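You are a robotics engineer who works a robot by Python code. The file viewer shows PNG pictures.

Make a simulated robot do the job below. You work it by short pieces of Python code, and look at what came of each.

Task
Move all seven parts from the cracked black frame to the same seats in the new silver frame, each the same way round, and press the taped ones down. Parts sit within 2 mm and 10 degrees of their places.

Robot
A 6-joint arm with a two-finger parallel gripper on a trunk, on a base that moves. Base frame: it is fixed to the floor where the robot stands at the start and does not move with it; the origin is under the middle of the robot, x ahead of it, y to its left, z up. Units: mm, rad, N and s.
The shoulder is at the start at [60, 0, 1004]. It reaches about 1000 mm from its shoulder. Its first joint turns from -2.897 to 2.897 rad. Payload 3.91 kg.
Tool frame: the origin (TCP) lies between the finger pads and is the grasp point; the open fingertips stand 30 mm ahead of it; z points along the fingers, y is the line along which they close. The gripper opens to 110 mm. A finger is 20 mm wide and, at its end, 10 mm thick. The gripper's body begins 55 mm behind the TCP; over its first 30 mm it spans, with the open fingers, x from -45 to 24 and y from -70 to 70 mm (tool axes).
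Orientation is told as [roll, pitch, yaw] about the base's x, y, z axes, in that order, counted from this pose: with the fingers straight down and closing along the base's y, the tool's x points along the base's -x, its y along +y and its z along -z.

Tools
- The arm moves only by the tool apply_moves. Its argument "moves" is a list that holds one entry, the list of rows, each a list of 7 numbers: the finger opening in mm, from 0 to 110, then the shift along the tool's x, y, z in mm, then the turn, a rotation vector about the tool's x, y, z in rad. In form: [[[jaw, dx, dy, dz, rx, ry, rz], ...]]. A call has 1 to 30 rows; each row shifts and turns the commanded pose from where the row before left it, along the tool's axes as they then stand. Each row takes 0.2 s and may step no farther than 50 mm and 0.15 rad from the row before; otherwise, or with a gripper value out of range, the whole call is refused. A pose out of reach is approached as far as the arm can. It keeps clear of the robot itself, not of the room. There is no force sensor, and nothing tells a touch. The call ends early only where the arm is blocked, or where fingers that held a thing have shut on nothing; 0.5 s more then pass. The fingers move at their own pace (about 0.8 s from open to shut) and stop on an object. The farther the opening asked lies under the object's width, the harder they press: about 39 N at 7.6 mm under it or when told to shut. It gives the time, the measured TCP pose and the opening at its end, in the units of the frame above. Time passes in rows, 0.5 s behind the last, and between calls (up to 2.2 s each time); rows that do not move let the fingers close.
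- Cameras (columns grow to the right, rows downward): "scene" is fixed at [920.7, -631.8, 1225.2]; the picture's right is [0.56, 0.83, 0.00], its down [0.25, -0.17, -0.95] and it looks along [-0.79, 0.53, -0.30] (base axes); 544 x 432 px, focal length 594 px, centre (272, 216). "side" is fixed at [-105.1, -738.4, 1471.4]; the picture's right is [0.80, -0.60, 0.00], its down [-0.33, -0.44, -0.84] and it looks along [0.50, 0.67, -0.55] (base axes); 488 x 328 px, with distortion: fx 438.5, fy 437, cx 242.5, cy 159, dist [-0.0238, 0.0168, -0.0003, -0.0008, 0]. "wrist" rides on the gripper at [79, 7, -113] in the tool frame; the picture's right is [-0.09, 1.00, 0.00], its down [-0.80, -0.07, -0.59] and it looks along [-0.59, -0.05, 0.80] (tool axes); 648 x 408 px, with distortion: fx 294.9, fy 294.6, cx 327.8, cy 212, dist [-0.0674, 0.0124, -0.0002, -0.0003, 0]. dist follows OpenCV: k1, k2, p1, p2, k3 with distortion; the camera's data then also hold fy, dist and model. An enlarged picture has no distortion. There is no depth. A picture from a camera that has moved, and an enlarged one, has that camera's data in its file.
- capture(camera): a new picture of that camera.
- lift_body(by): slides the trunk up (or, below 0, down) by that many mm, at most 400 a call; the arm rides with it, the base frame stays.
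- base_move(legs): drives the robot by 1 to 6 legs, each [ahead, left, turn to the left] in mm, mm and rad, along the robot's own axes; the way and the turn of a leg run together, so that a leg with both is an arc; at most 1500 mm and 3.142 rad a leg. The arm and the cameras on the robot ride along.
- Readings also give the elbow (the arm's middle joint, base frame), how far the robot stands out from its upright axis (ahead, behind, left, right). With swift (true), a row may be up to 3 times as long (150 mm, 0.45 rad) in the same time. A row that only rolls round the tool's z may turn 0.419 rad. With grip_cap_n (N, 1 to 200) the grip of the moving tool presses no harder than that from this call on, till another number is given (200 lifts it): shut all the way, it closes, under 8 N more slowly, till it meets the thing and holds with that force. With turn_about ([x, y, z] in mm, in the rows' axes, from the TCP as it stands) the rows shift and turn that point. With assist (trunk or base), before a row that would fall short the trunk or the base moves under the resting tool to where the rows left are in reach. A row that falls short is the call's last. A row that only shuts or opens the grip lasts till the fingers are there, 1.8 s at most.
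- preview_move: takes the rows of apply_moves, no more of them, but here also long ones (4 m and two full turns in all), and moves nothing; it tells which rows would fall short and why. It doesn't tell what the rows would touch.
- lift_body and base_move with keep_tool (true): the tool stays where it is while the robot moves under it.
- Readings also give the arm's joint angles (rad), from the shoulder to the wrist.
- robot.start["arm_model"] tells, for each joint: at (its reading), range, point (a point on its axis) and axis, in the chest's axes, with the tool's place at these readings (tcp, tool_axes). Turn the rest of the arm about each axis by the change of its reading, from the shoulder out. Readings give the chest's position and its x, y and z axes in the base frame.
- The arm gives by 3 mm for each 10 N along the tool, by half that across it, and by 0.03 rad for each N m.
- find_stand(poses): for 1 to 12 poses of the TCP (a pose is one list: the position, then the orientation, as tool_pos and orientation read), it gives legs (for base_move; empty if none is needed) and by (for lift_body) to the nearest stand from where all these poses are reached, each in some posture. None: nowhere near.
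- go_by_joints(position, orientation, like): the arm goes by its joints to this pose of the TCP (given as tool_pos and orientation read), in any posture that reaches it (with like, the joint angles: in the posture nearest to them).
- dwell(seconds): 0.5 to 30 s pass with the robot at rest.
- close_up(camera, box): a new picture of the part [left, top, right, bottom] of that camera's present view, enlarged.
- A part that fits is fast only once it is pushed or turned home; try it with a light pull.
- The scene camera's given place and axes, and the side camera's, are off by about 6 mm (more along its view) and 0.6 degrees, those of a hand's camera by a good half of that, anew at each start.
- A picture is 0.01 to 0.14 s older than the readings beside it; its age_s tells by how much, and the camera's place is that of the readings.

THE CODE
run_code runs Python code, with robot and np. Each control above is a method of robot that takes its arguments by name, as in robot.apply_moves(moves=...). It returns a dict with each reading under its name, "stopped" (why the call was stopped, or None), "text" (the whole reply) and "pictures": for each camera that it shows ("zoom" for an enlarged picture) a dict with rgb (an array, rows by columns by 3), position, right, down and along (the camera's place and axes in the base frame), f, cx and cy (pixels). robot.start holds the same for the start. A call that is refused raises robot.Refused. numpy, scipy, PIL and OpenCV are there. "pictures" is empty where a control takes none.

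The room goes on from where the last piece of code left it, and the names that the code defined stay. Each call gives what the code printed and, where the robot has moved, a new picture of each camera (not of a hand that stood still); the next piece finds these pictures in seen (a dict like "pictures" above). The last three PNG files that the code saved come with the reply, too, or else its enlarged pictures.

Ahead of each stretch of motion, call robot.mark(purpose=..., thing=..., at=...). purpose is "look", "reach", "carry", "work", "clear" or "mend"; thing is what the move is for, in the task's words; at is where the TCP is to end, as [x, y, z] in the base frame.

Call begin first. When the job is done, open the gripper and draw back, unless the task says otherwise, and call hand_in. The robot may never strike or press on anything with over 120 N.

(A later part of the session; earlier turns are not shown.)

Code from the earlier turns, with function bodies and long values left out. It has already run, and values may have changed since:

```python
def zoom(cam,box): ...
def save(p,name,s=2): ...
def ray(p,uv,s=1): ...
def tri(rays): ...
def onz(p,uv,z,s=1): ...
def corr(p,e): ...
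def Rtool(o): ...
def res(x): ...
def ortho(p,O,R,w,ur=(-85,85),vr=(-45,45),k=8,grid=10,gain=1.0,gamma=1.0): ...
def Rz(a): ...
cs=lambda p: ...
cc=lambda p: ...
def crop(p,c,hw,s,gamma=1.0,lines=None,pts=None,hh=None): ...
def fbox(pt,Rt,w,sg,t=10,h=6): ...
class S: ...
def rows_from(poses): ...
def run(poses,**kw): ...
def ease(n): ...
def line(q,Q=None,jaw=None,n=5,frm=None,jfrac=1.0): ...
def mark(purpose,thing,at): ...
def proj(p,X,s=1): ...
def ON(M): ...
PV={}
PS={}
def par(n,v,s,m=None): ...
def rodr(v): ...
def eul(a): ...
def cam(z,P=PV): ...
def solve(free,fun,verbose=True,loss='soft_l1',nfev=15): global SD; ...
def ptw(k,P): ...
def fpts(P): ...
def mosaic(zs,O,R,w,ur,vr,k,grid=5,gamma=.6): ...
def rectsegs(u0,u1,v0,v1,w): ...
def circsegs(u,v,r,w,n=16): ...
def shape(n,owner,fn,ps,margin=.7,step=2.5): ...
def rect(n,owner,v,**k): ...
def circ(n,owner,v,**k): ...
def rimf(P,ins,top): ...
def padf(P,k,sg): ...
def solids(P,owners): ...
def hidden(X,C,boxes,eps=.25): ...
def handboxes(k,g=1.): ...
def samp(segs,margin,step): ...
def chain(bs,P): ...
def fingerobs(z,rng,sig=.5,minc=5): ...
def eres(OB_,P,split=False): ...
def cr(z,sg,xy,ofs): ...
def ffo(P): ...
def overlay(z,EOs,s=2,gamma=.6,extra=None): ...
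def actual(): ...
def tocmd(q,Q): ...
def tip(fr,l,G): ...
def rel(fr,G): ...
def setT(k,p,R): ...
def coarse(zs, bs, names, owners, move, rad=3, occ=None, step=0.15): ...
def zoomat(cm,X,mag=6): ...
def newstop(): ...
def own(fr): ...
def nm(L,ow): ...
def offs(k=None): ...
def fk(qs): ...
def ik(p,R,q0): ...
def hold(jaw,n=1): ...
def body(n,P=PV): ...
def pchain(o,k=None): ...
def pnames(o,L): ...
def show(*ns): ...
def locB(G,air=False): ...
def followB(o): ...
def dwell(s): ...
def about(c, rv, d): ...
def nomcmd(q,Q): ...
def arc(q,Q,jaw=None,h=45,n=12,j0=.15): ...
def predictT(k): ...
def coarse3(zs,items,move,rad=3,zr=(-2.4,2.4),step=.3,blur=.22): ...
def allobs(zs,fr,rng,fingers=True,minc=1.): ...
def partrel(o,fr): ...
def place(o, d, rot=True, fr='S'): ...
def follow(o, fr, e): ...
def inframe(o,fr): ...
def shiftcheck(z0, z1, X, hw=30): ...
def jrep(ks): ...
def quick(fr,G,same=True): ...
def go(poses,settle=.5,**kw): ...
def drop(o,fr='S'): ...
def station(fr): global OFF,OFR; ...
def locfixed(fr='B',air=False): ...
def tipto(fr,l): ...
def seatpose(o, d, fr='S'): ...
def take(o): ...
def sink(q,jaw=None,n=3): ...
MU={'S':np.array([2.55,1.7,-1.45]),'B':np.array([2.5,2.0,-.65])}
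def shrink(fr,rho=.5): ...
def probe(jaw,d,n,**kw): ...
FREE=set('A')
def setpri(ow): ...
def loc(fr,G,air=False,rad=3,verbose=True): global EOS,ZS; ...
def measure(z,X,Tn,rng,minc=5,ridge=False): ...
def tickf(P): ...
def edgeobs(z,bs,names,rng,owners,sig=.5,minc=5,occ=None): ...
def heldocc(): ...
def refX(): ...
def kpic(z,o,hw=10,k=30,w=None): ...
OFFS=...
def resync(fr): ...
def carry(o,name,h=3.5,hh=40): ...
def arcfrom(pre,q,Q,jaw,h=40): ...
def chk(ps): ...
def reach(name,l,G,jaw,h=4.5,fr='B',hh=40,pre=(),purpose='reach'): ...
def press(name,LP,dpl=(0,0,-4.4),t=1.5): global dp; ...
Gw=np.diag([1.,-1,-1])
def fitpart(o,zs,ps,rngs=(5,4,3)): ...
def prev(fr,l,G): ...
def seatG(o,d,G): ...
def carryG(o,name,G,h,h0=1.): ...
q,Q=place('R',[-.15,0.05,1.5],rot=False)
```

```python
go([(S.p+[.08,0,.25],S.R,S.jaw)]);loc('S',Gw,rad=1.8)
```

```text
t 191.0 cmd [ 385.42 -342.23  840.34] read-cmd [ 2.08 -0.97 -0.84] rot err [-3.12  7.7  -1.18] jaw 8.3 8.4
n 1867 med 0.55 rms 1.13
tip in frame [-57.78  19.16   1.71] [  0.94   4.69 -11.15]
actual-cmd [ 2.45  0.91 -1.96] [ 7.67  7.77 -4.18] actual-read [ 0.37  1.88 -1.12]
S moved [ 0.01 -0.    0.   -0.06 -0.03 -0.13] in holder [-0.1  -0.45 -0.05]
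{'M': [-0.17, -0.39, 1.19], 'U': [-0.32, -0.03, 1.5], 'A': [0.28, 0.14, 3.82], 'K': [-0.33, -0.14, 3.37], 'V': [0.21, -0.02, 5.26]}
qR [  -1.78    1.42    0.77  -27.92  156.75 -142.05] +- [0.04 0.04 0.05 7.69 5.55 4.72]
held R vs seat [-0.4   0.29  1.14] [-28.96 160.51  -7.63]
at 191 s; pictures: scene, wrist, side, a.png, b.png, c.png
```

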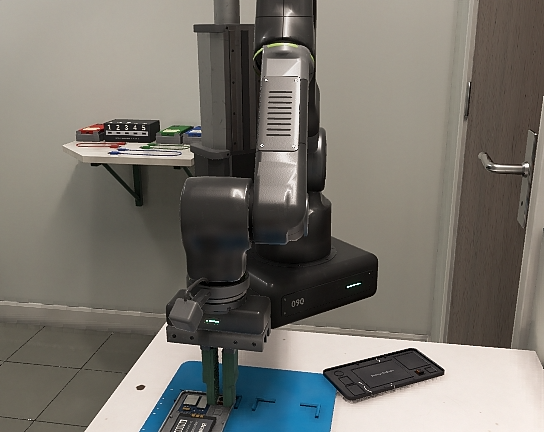

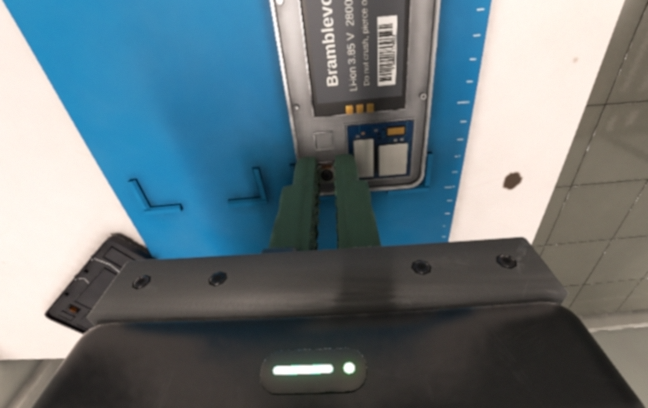

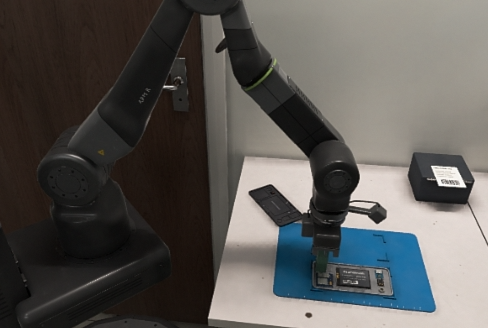

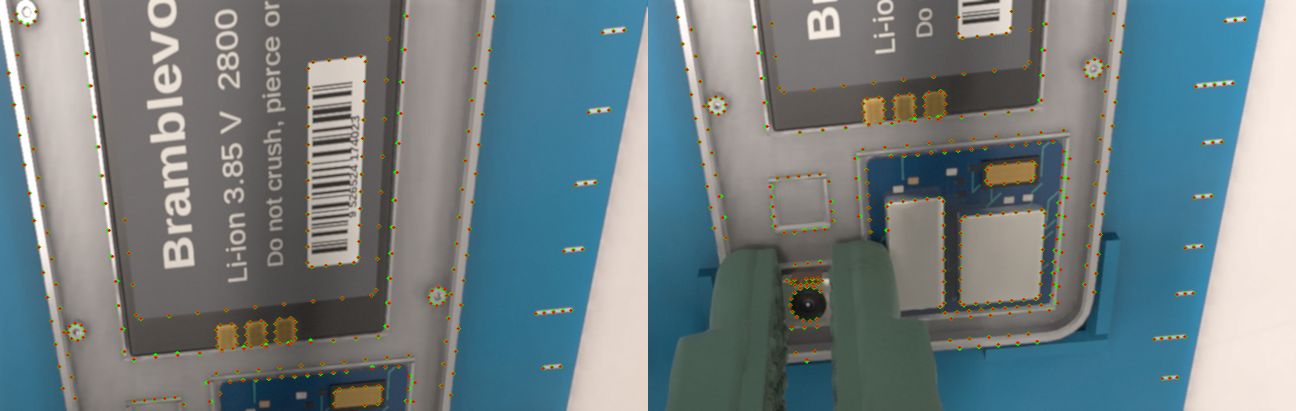

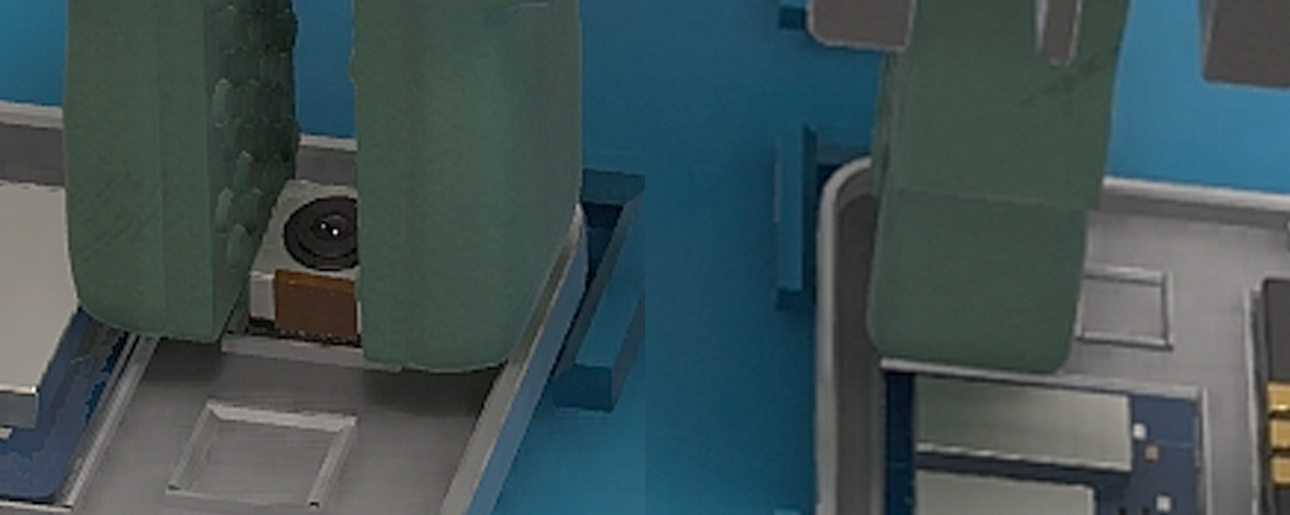

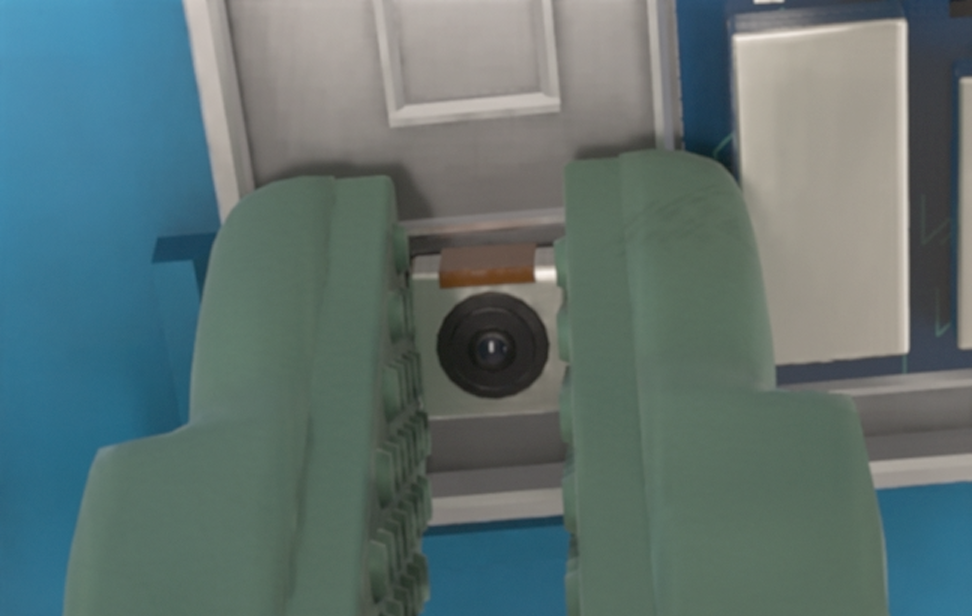

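```python
drop('R');mark('clear','rear camera',actual()[0]);FREE.add('R')
go(hold(12.1,1));loc('S',Gw,rad=1.5)
```

```text
t 192.5 cmd [ 385.42 -342.23  840.34] read-cmd [ 0.58 -1.37 -2.64] rot err [-1.7   9.1  -1.18] jaw 12.1 11.4
n 1885 med 0.59 rms 1.16
tip in frame [-57.43  19.05   2.21] [  0.39   5.69 -11.28]
actual-cmd [ 2.62  0.6  -1.47] [ 7.95  8.79 -4.17] actual-read [2.04 1.97 1.18]
S moved [-0.03  0.03 -0.    0.02 -0.09  0.15] in holder [-0.14 -0.45 -0.05]
{'M': [-0.13, -0.37, -2.26], 'U': [-0.29, -0.04, 0.17], 'A': [0.3, 0.14, 3.81], 'K': [-0.29, -0.15, 3.75], 'V': [0.23, -0.04, 5.21], 'R': [0.47, 0.24, -11.38]}
qR [  0.47   0.24   0.26  29.23 -47.86 -11.38] +- [0.05 0.04 0.05 8.79 4.55 5.25]
at 193 s; pictures: scene, wrist, side, a.png, b.png, c.png
```

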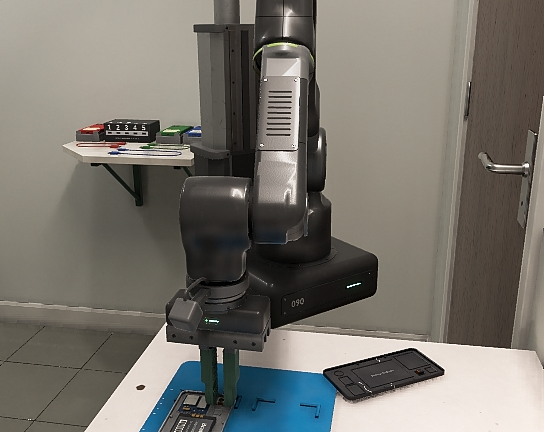

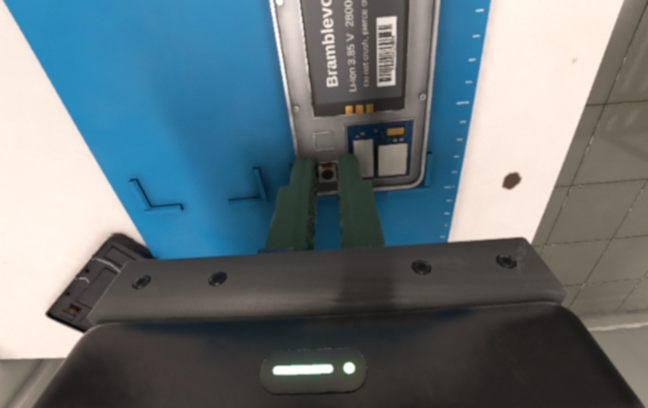

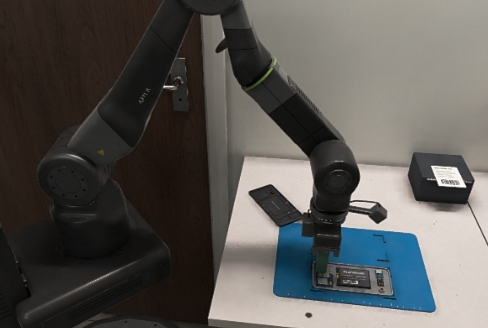

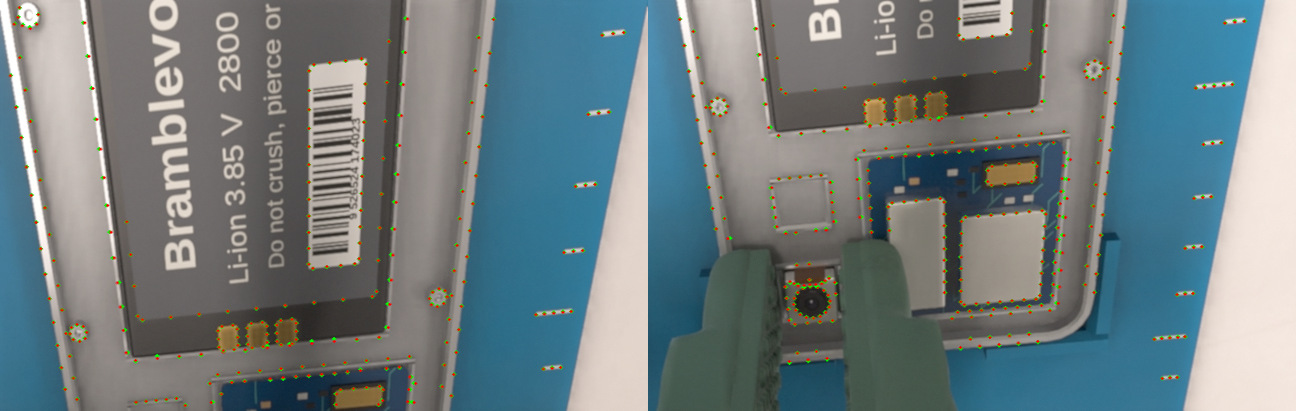

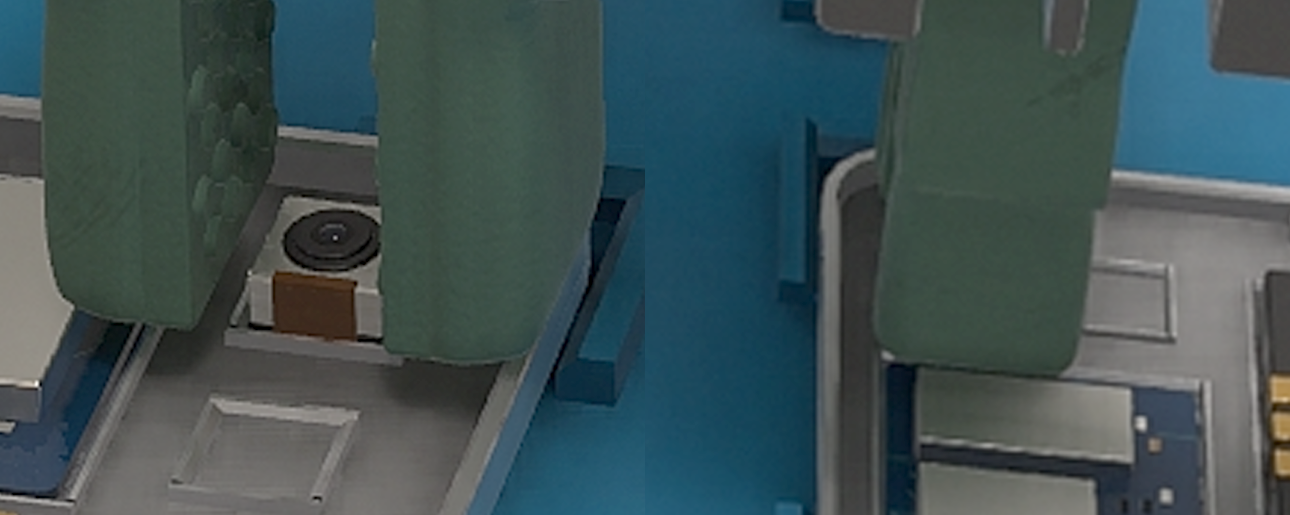

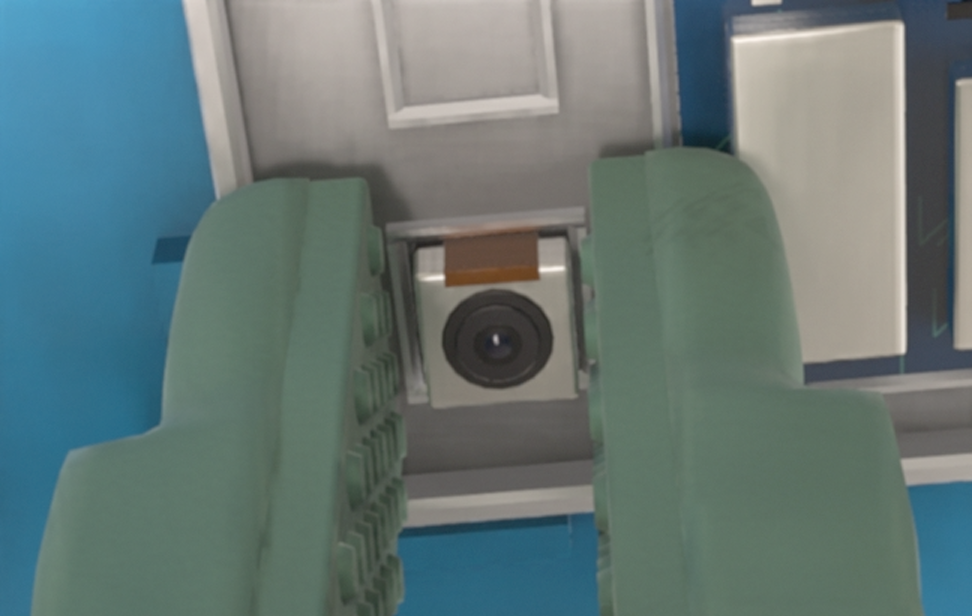

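```python
O,R=body('S');zr=[zoomat(c,O+R@[-59,18.6,0],6) for c in ('scene','wrist')]
E1=fitpart('R',zr,[1,1,.5,.1,.1,.1])
save(np.hstack([crop(cam(z),proj(cam(z),O+R@[-59,18.6,0]),hw,650/2/hw,.8,hh=hw)[:640,:645] for z,hw in zip(zr,(60,90))]),'a.png',1)
O,R=body('B');zr=[zoomat(c,O+R@[-45,15,0],6) for c in ('scene','side')];E2=fitpart('F',zr,[1,1,.2,.02,.02,.05])
save(np.hstack([crop(cam(z),proj(cam(z),O+R@[-42,22,0]),hw,650/2/hw,.55,hh=hw*.8)[:510,:645] for z,hw in zip(zr,(65,50))]),'b.png',1)
```

```text
n 72 med 1.0 rms 1.83
qR [  0.51   0.29   0.33  38.74 -27.94  -8.05] +- [ 0.04  0.05  0.05 10.38  4.83  5.36]
n 84 med 0.31 rms 1.48
qF [ -0.02   0.15  -0.22   3.24 -12.4   29.36] +- [ 0.08  0.08  0.05 13.16 11.06 20.81]
at 193 s; pictures: a.png, b.png
```

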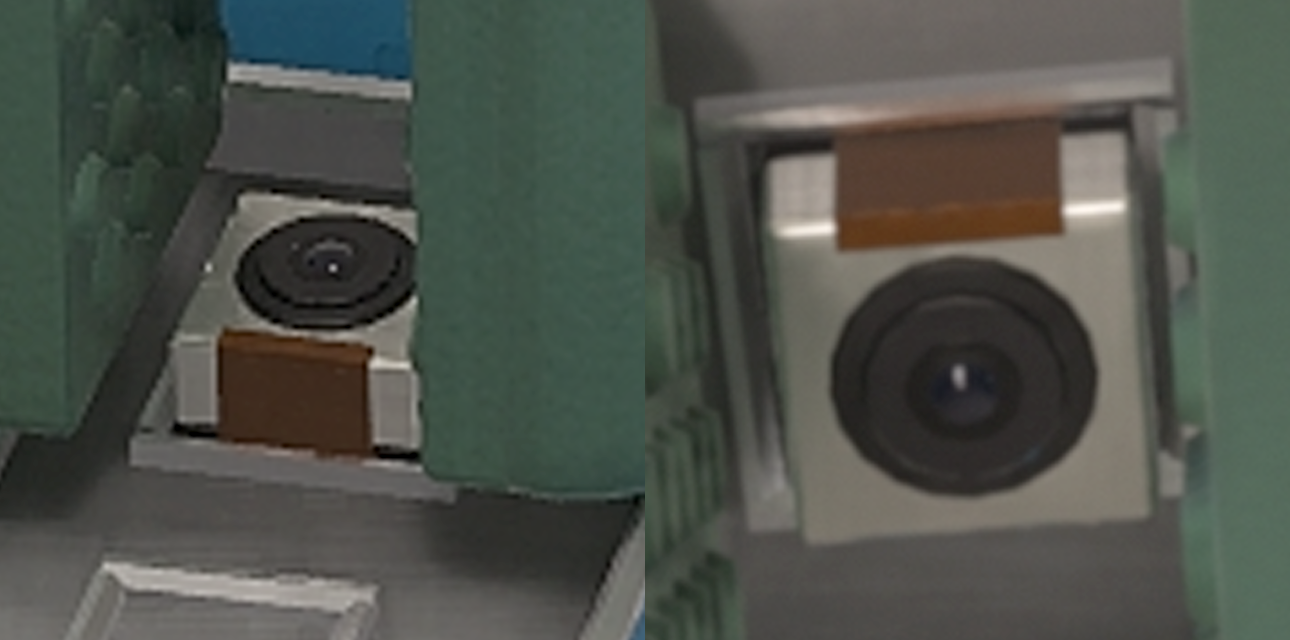

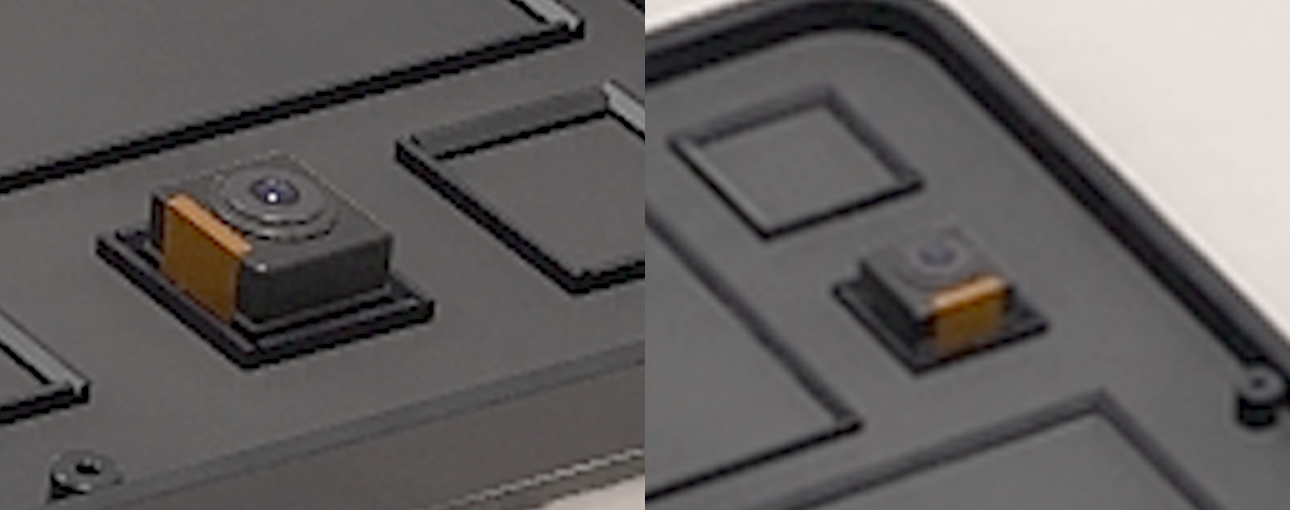

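```python
FREE.discard('R');PV['qF']=np.array([.04,.14,0,0,0,.02])
GF=rodr([np.radians(5.3),0,0])@rodr([0,0,.012])@Gw;LF=np.array([-41.4,18.82,.2])
MU['B']=np.array([2.7,1.9,-1.6]);OFFS['B']=(MU['B'],np.array([.0025,.001,.0003]))
pre=[(S.p+[0,0,1.2],S.R,S.jaw)]
reach('front camera',LF,GF,12.1,h=4.,pre=pre,hh=35);loc('B',GF)
```

```text
t 196.5 cmd [467.28 -93.84 840.36] read-cmd [ 1.22 -1.46 -2.86] rot err [-4.58  9.74  2.08] jaw 12.1 11.4
n 794 med 0.44 rms 0.73
tip in frame [-39.75  19.41   2.97] [-5.13 -3.16  2.96]
actual-cmd [ 3.18  0.17 -2.77] [0.25 6.54 3.23] actual-read [1.95 1.63 0.09]
B moved [-0.   -0.04  0.    0.08  0.07  0.11]  
{'F': [0.19, 0.2, 8.86]}
at 197 s; pictures: scene, wrist, side, a.png, b.png, c.png
```

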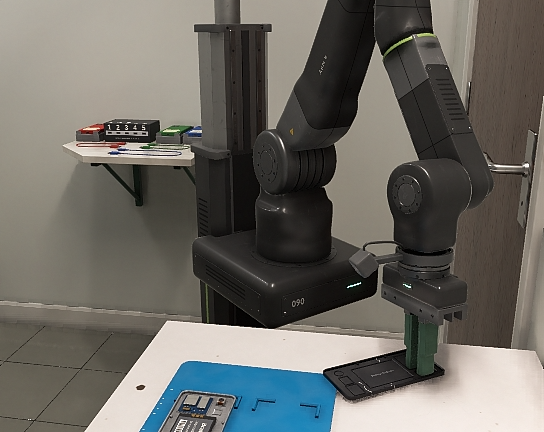

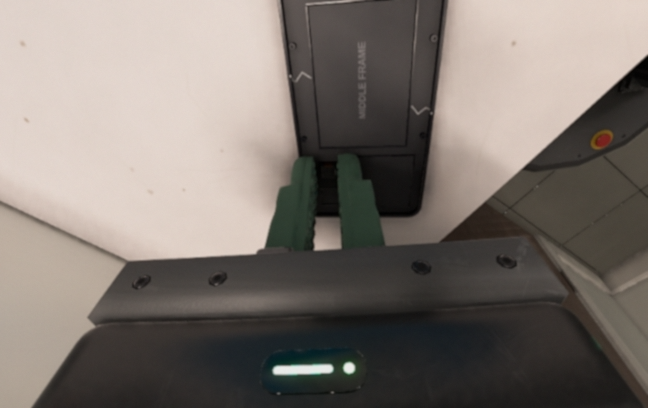

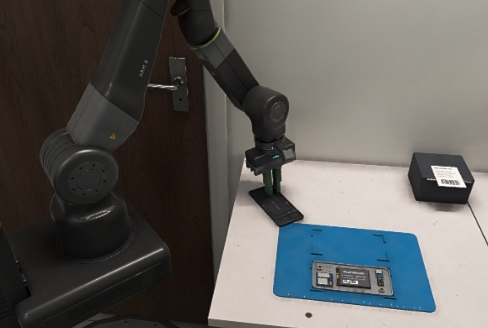

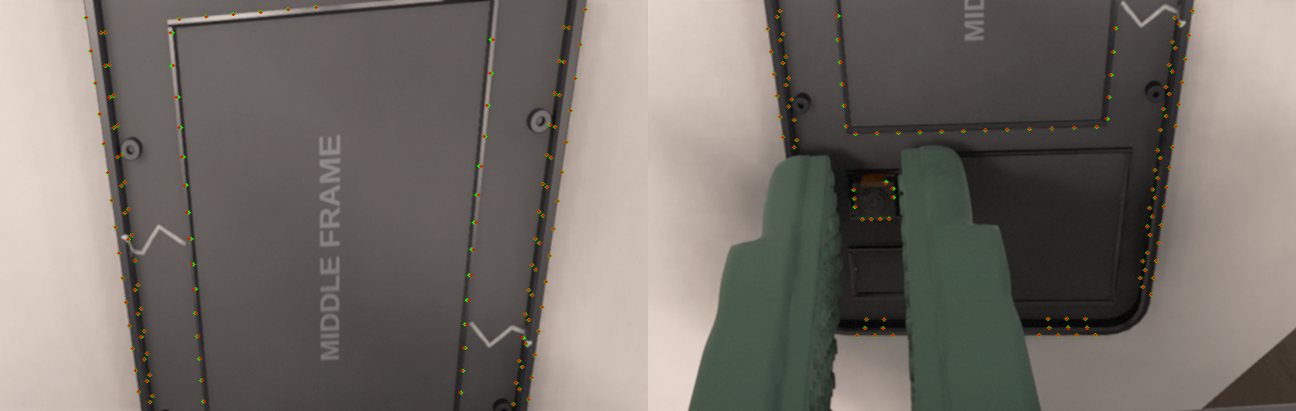

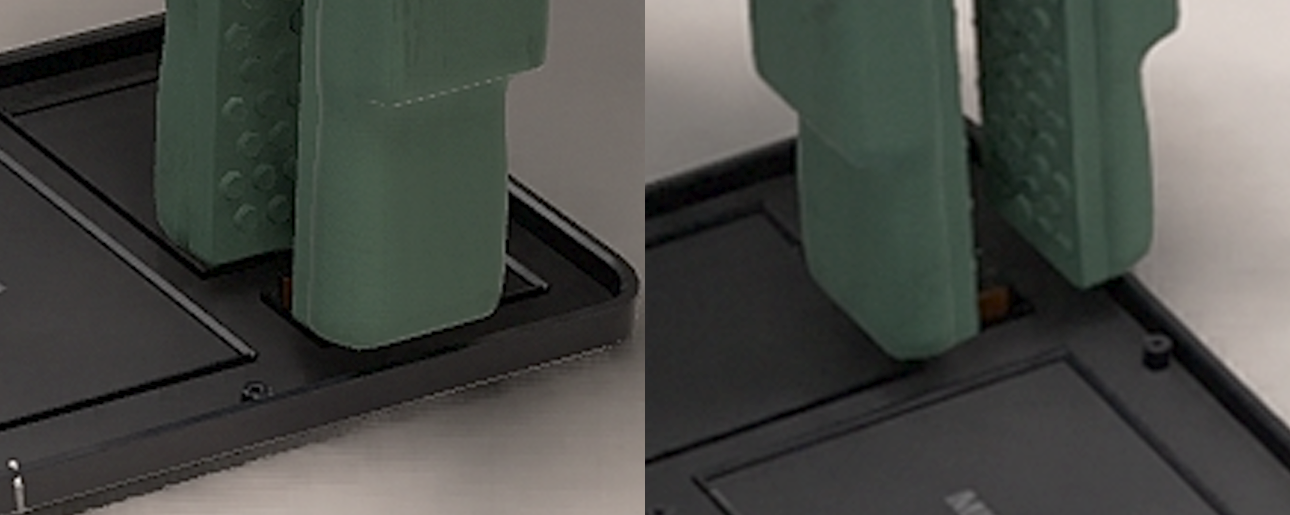

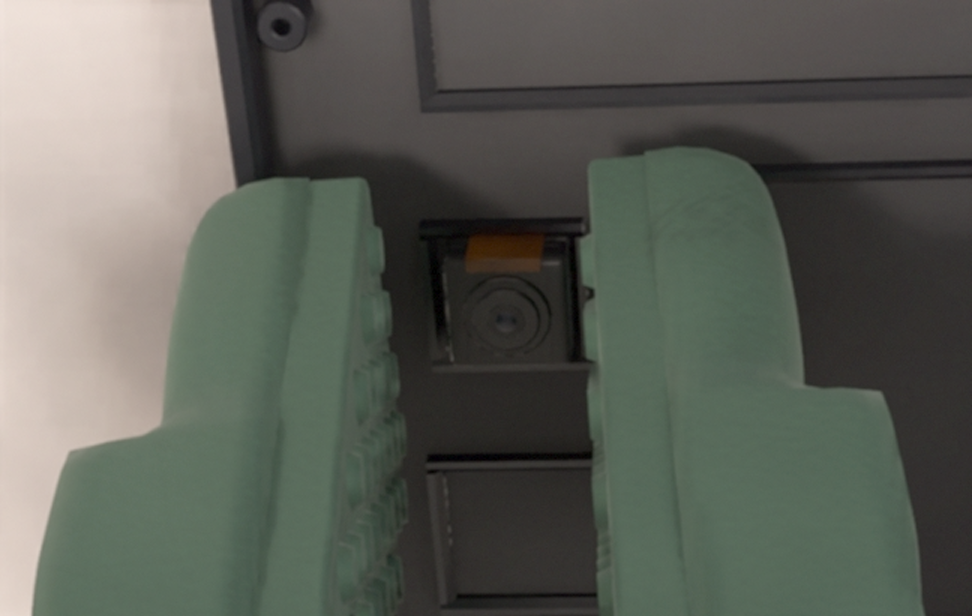

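```python
MU['B']=np.array([2.85,1.3,-2.0]);LF=np.array([-41.,18.85,.2])
go(sink(tipto('B',LF)+shrink('B',.45),None,3));loc('B',GF,rad=1.8)
```

```text
t 197.8 cmd [467.1  -93.21 837.13] read-cmd [ 1.   -0.79 -1.73] rot err [-3.61  9.59  6.08] jaw 12.1 11.4
n 799 med 0.44 rms 0.72
tip in frame [-40.64  19.32   0.74] [-3.92 -3.32  2.91]
actual-cmd [ 3.4   0.4  -1.83] [-0.09  5.86  3.15] actual-read [ 2.4   1.19 -0.09]
B moved [ 0.02  0.02 -0.02 -0.48 -0.07 -0.06]  
{'F': [0.62, 0.03, 2.95]}
at 198 s; pictures: scene, wrist, side, a.png, b.png, c.png
```

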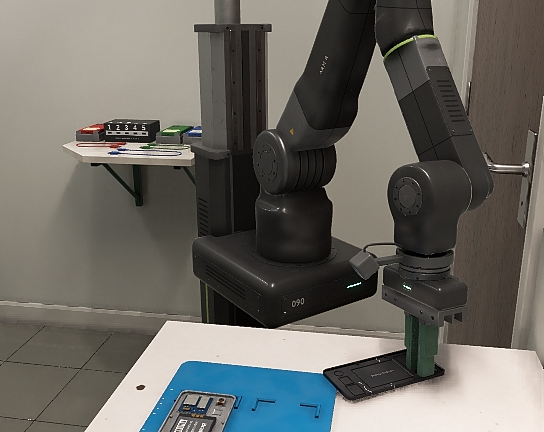

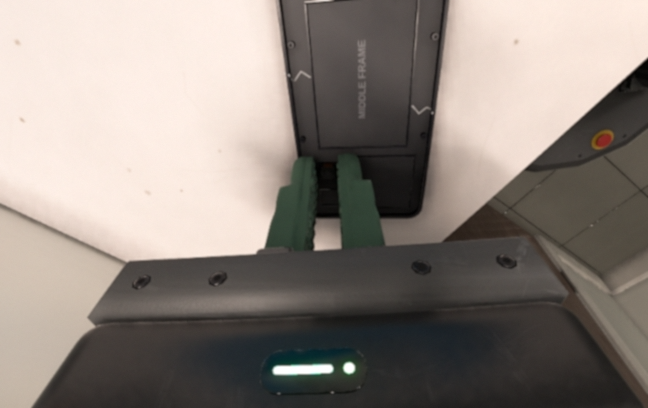

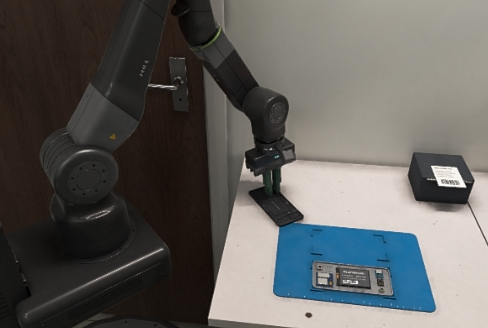

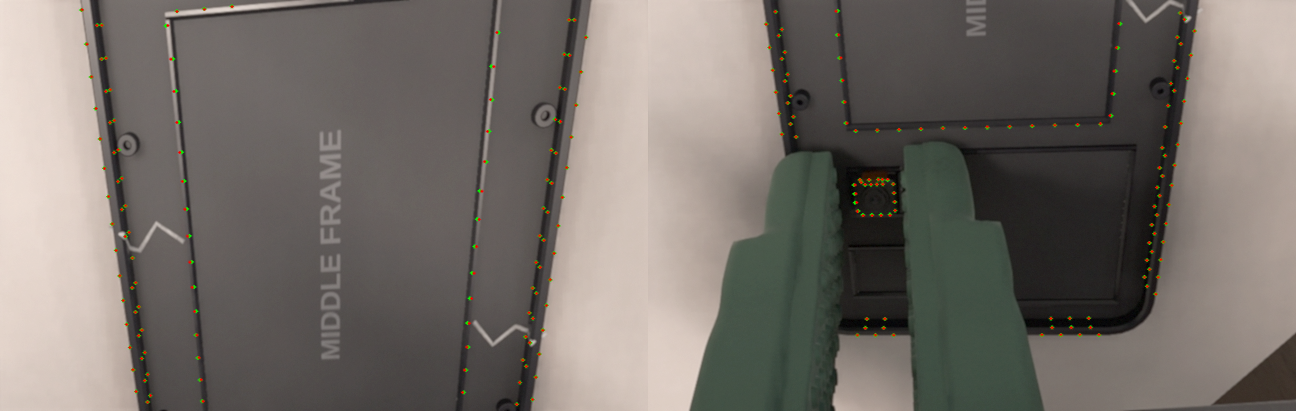

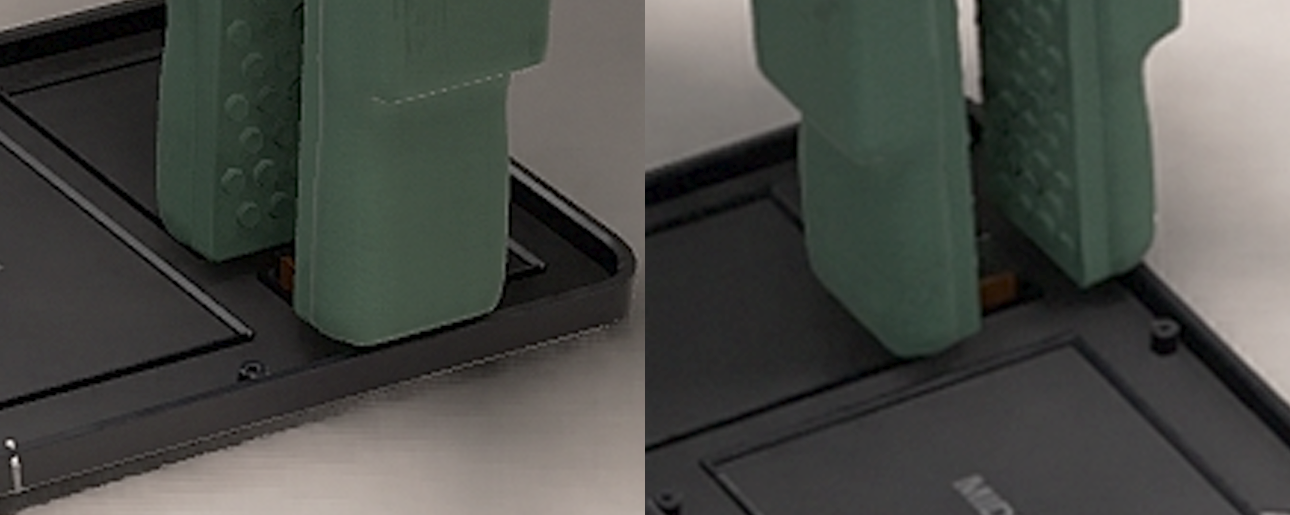

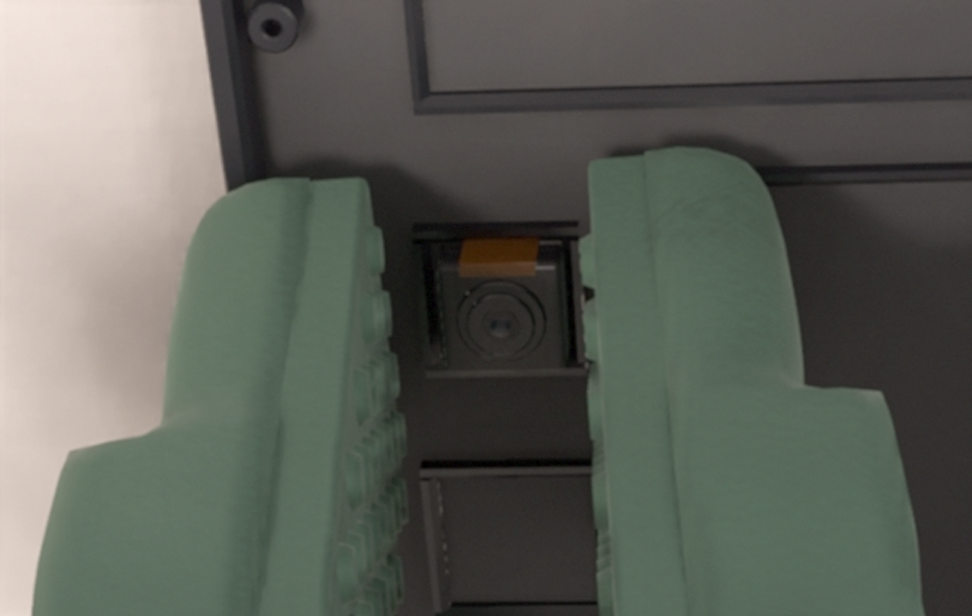

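```python
MU['B']=np.array([3.1,.7,-2.0]);LF=np.array([-40.9,18.8,.1]);PV['qF']=np.array([.04,.14,0,0,0,.02])
q=tipto('B',LF)+shrink('B',.55);print(q-S.p,np.linalg.norm(q-S.p))
go([(q,S.R,S.jaw)]);loc('B',GF,rad=1.8)
```

```text
[-0.34  0.19 -0.57] 0.6885169836398711
t 198.7 cmd [466.76 -93.01 836.57] read-cmd [ 1.84  0.01 -2.27] rot err [-3.61  9.59  6.08] jaw 12.1 11.3
n 781 med 0.4 rms 0.73
tip in frame [-41.02  19.11  -0.12] [-3.71 -3.63  0.14]
actual-cmd [ 3.08  1.01 -2.17] [0.01 6.52 4.18] actual-read [1.24 1.   0.1 ]
B moved [-0.38  0.32 -0.03 -0.94  0.31  3.82]  
{'F': [-0.29, 0.15, 13.49]}
at 199 s; pictures: scene, wrist, side, a.png, b.png, c.png
```

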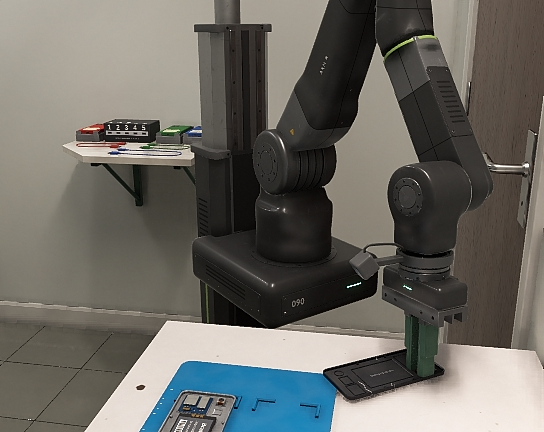

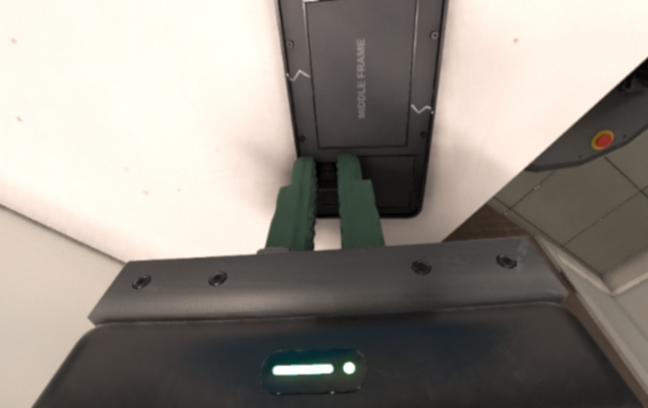

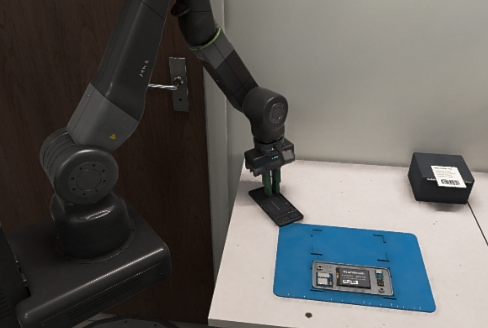

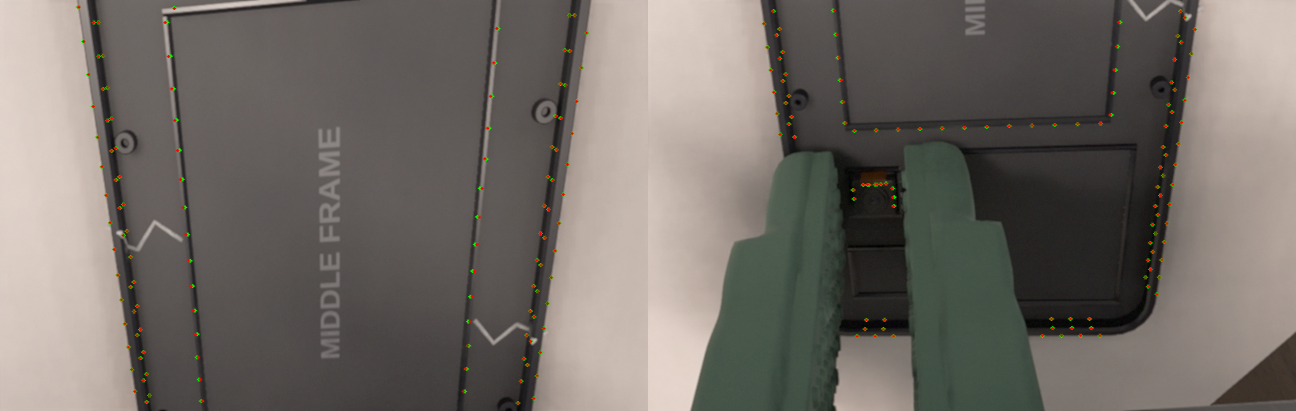

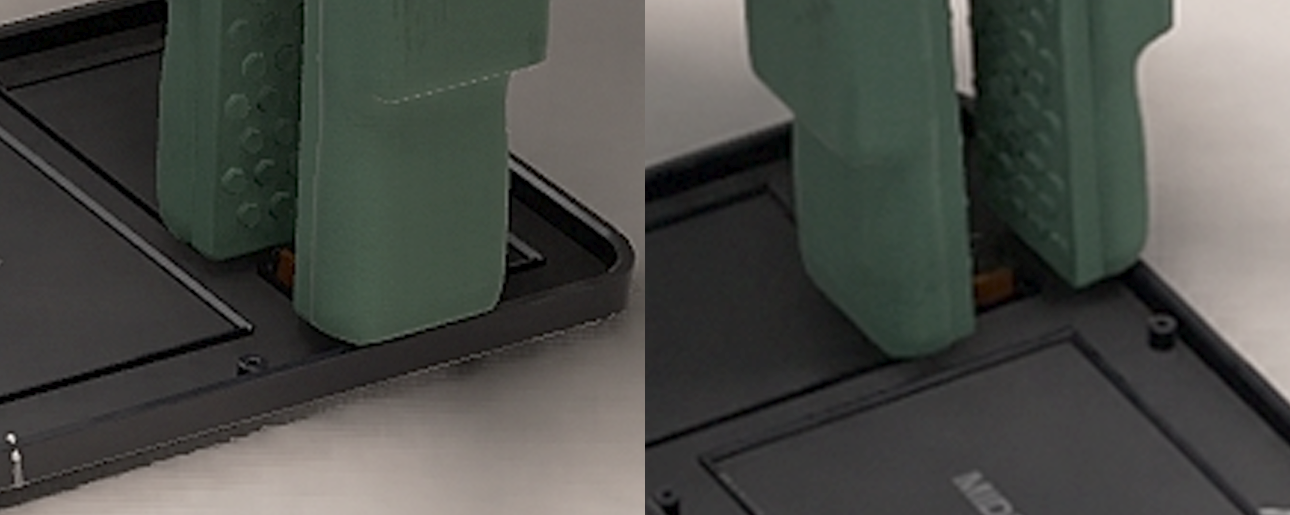

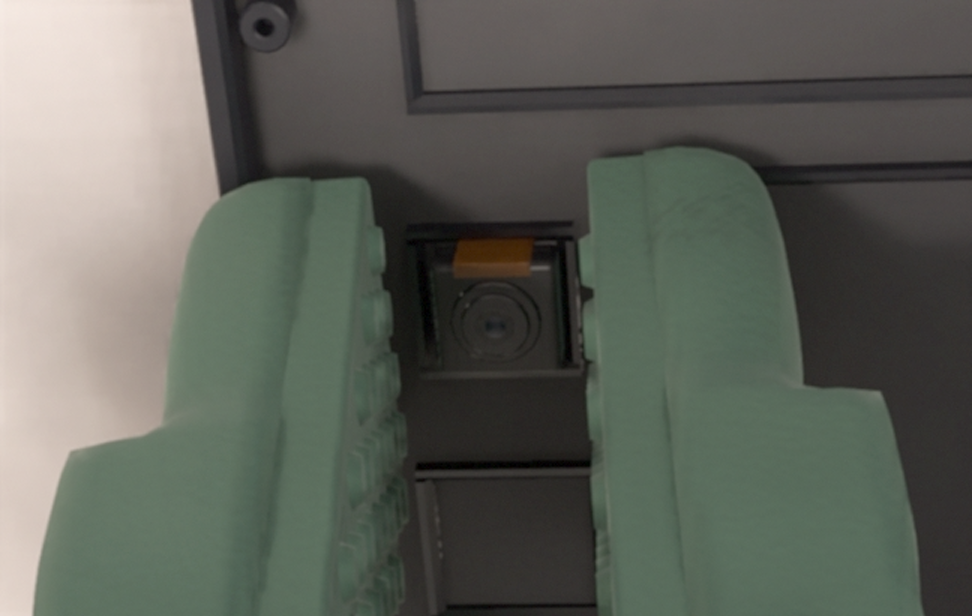

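```python
PV['qF']=np.array([.04,.14,0,0,0,.02]);ZF0=ZS[2]
go(hold(6.4,1));loc('B',GF,rad=2.1)
```

```text
t 200.9 cmd [466.76 -93.01 836.57] read-cmd [ 1.94 -0.59 -2.27] rot err [-5.15  5.79  0.19] jaw 6.4 6.5
n 771 med 0.44 rms 0.73
tip in frame [-41.08  18.75  -0.13] [-1.63 -3.7  -6.22]
actual-cmd [ 2.81  1.56 -2.16] [-0.57  3.16 -0.93] actual-read [0.88 2.14 0.11]
B moved [0.21 0.38 0.01 1.17 0.01 1.17]  
{'F': [-0.07, 0.22, 21.85]}
at 201 s; pictures: scene, wrist, side, a.png, b.png, c.png
```

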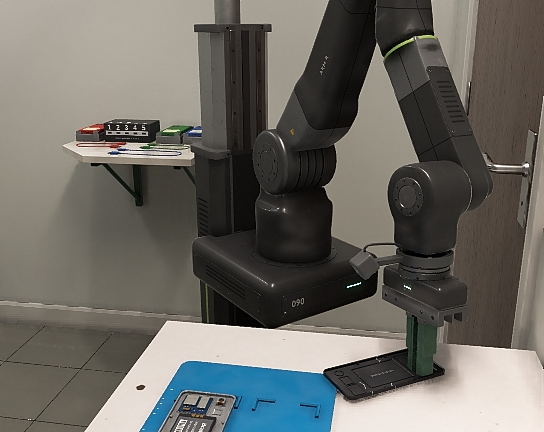

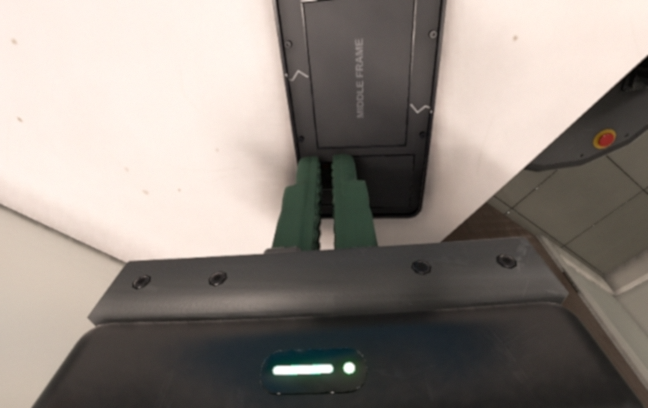

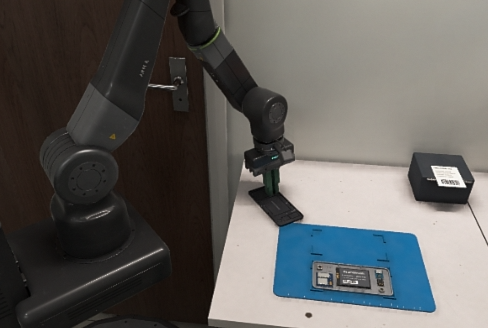

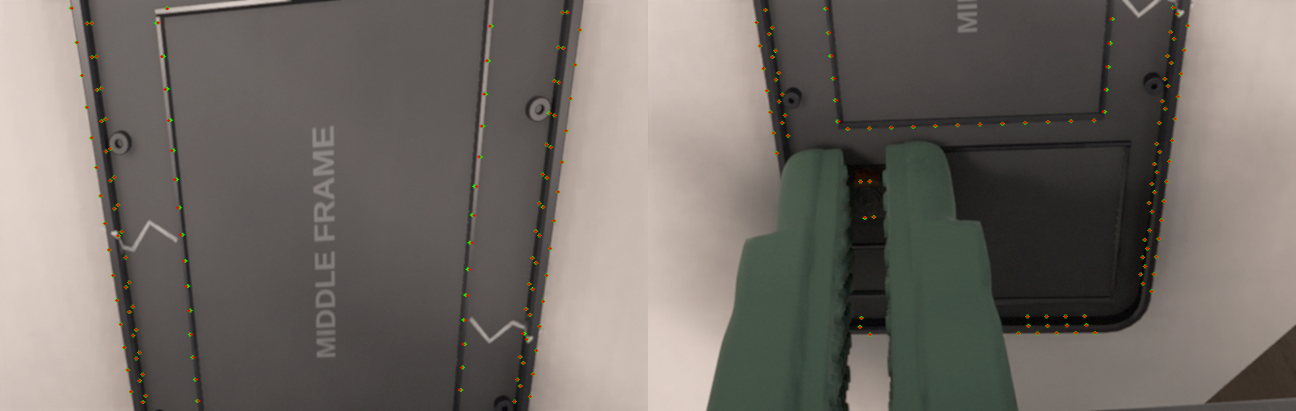

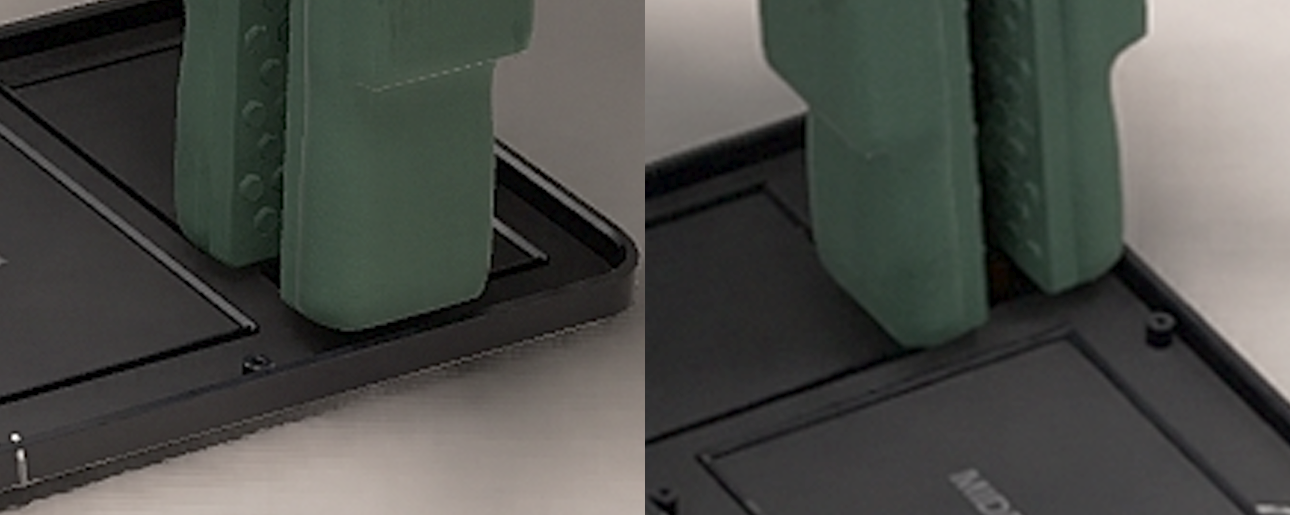

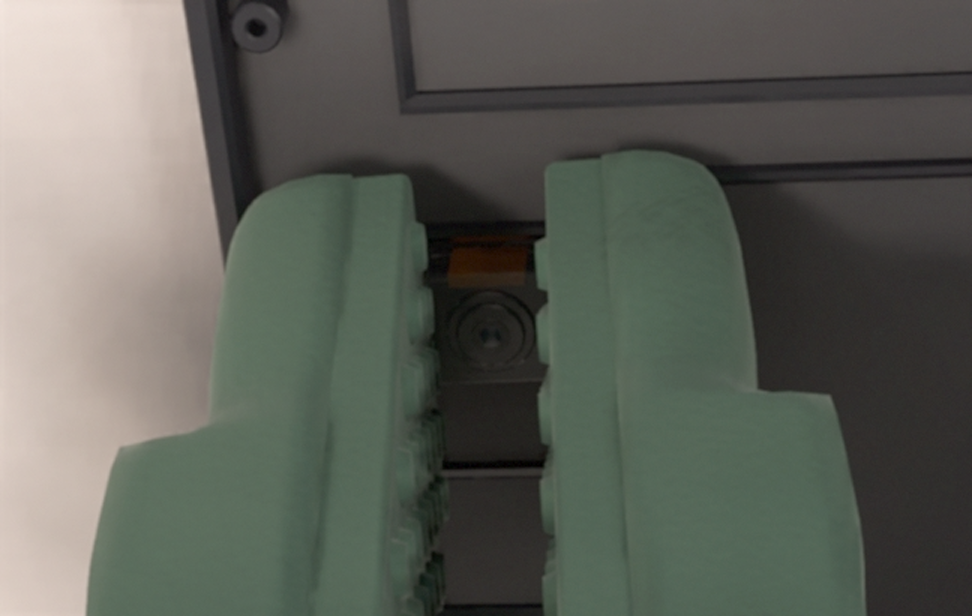

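```python
O,R=body('B');q=S.p+R@[0,0,3.2];mark('carry','front camera',q+MU['B']);take('F');PS['qF']=np.array([.3,.15,.1,.02,.015,.01]);ZF1=ZS[2]
go(line(q,None,None,3));loc('B',GF,air=True,rad=2)
```

```text
t 202.3 cmd [466.77 -92.94 839.76] read-cmd [ 1.93 -1.16 -1.96] rot err [ 0.64  3.93 -0.76] jaw 6.4 6.8
n 775 med 0.45 rms 0.75
tip in frame [-40.38  18.86   3.56] [-0.27  1.54 -7.01]
actual-cmd [ 2.76  0.73 -1.66] [ 4.43  1.5  -1.35] actual-read [0.83 1.89 0.3 ]
B moved [-0.    0.01 -0.   -0.52 -0.05  0.33]  
{}
qF [-0.06  0.36  0.04 -5.29  7.74 24.76] +- [ 0.09  0.12  0.1  17.84 13.74  9.86]
held F vs seat [0.63 0.48 3.73] [-3.95 12.89 24.02]
at 202 s; pictures: scene, wrist, side, a.png, b.png, c.png
```

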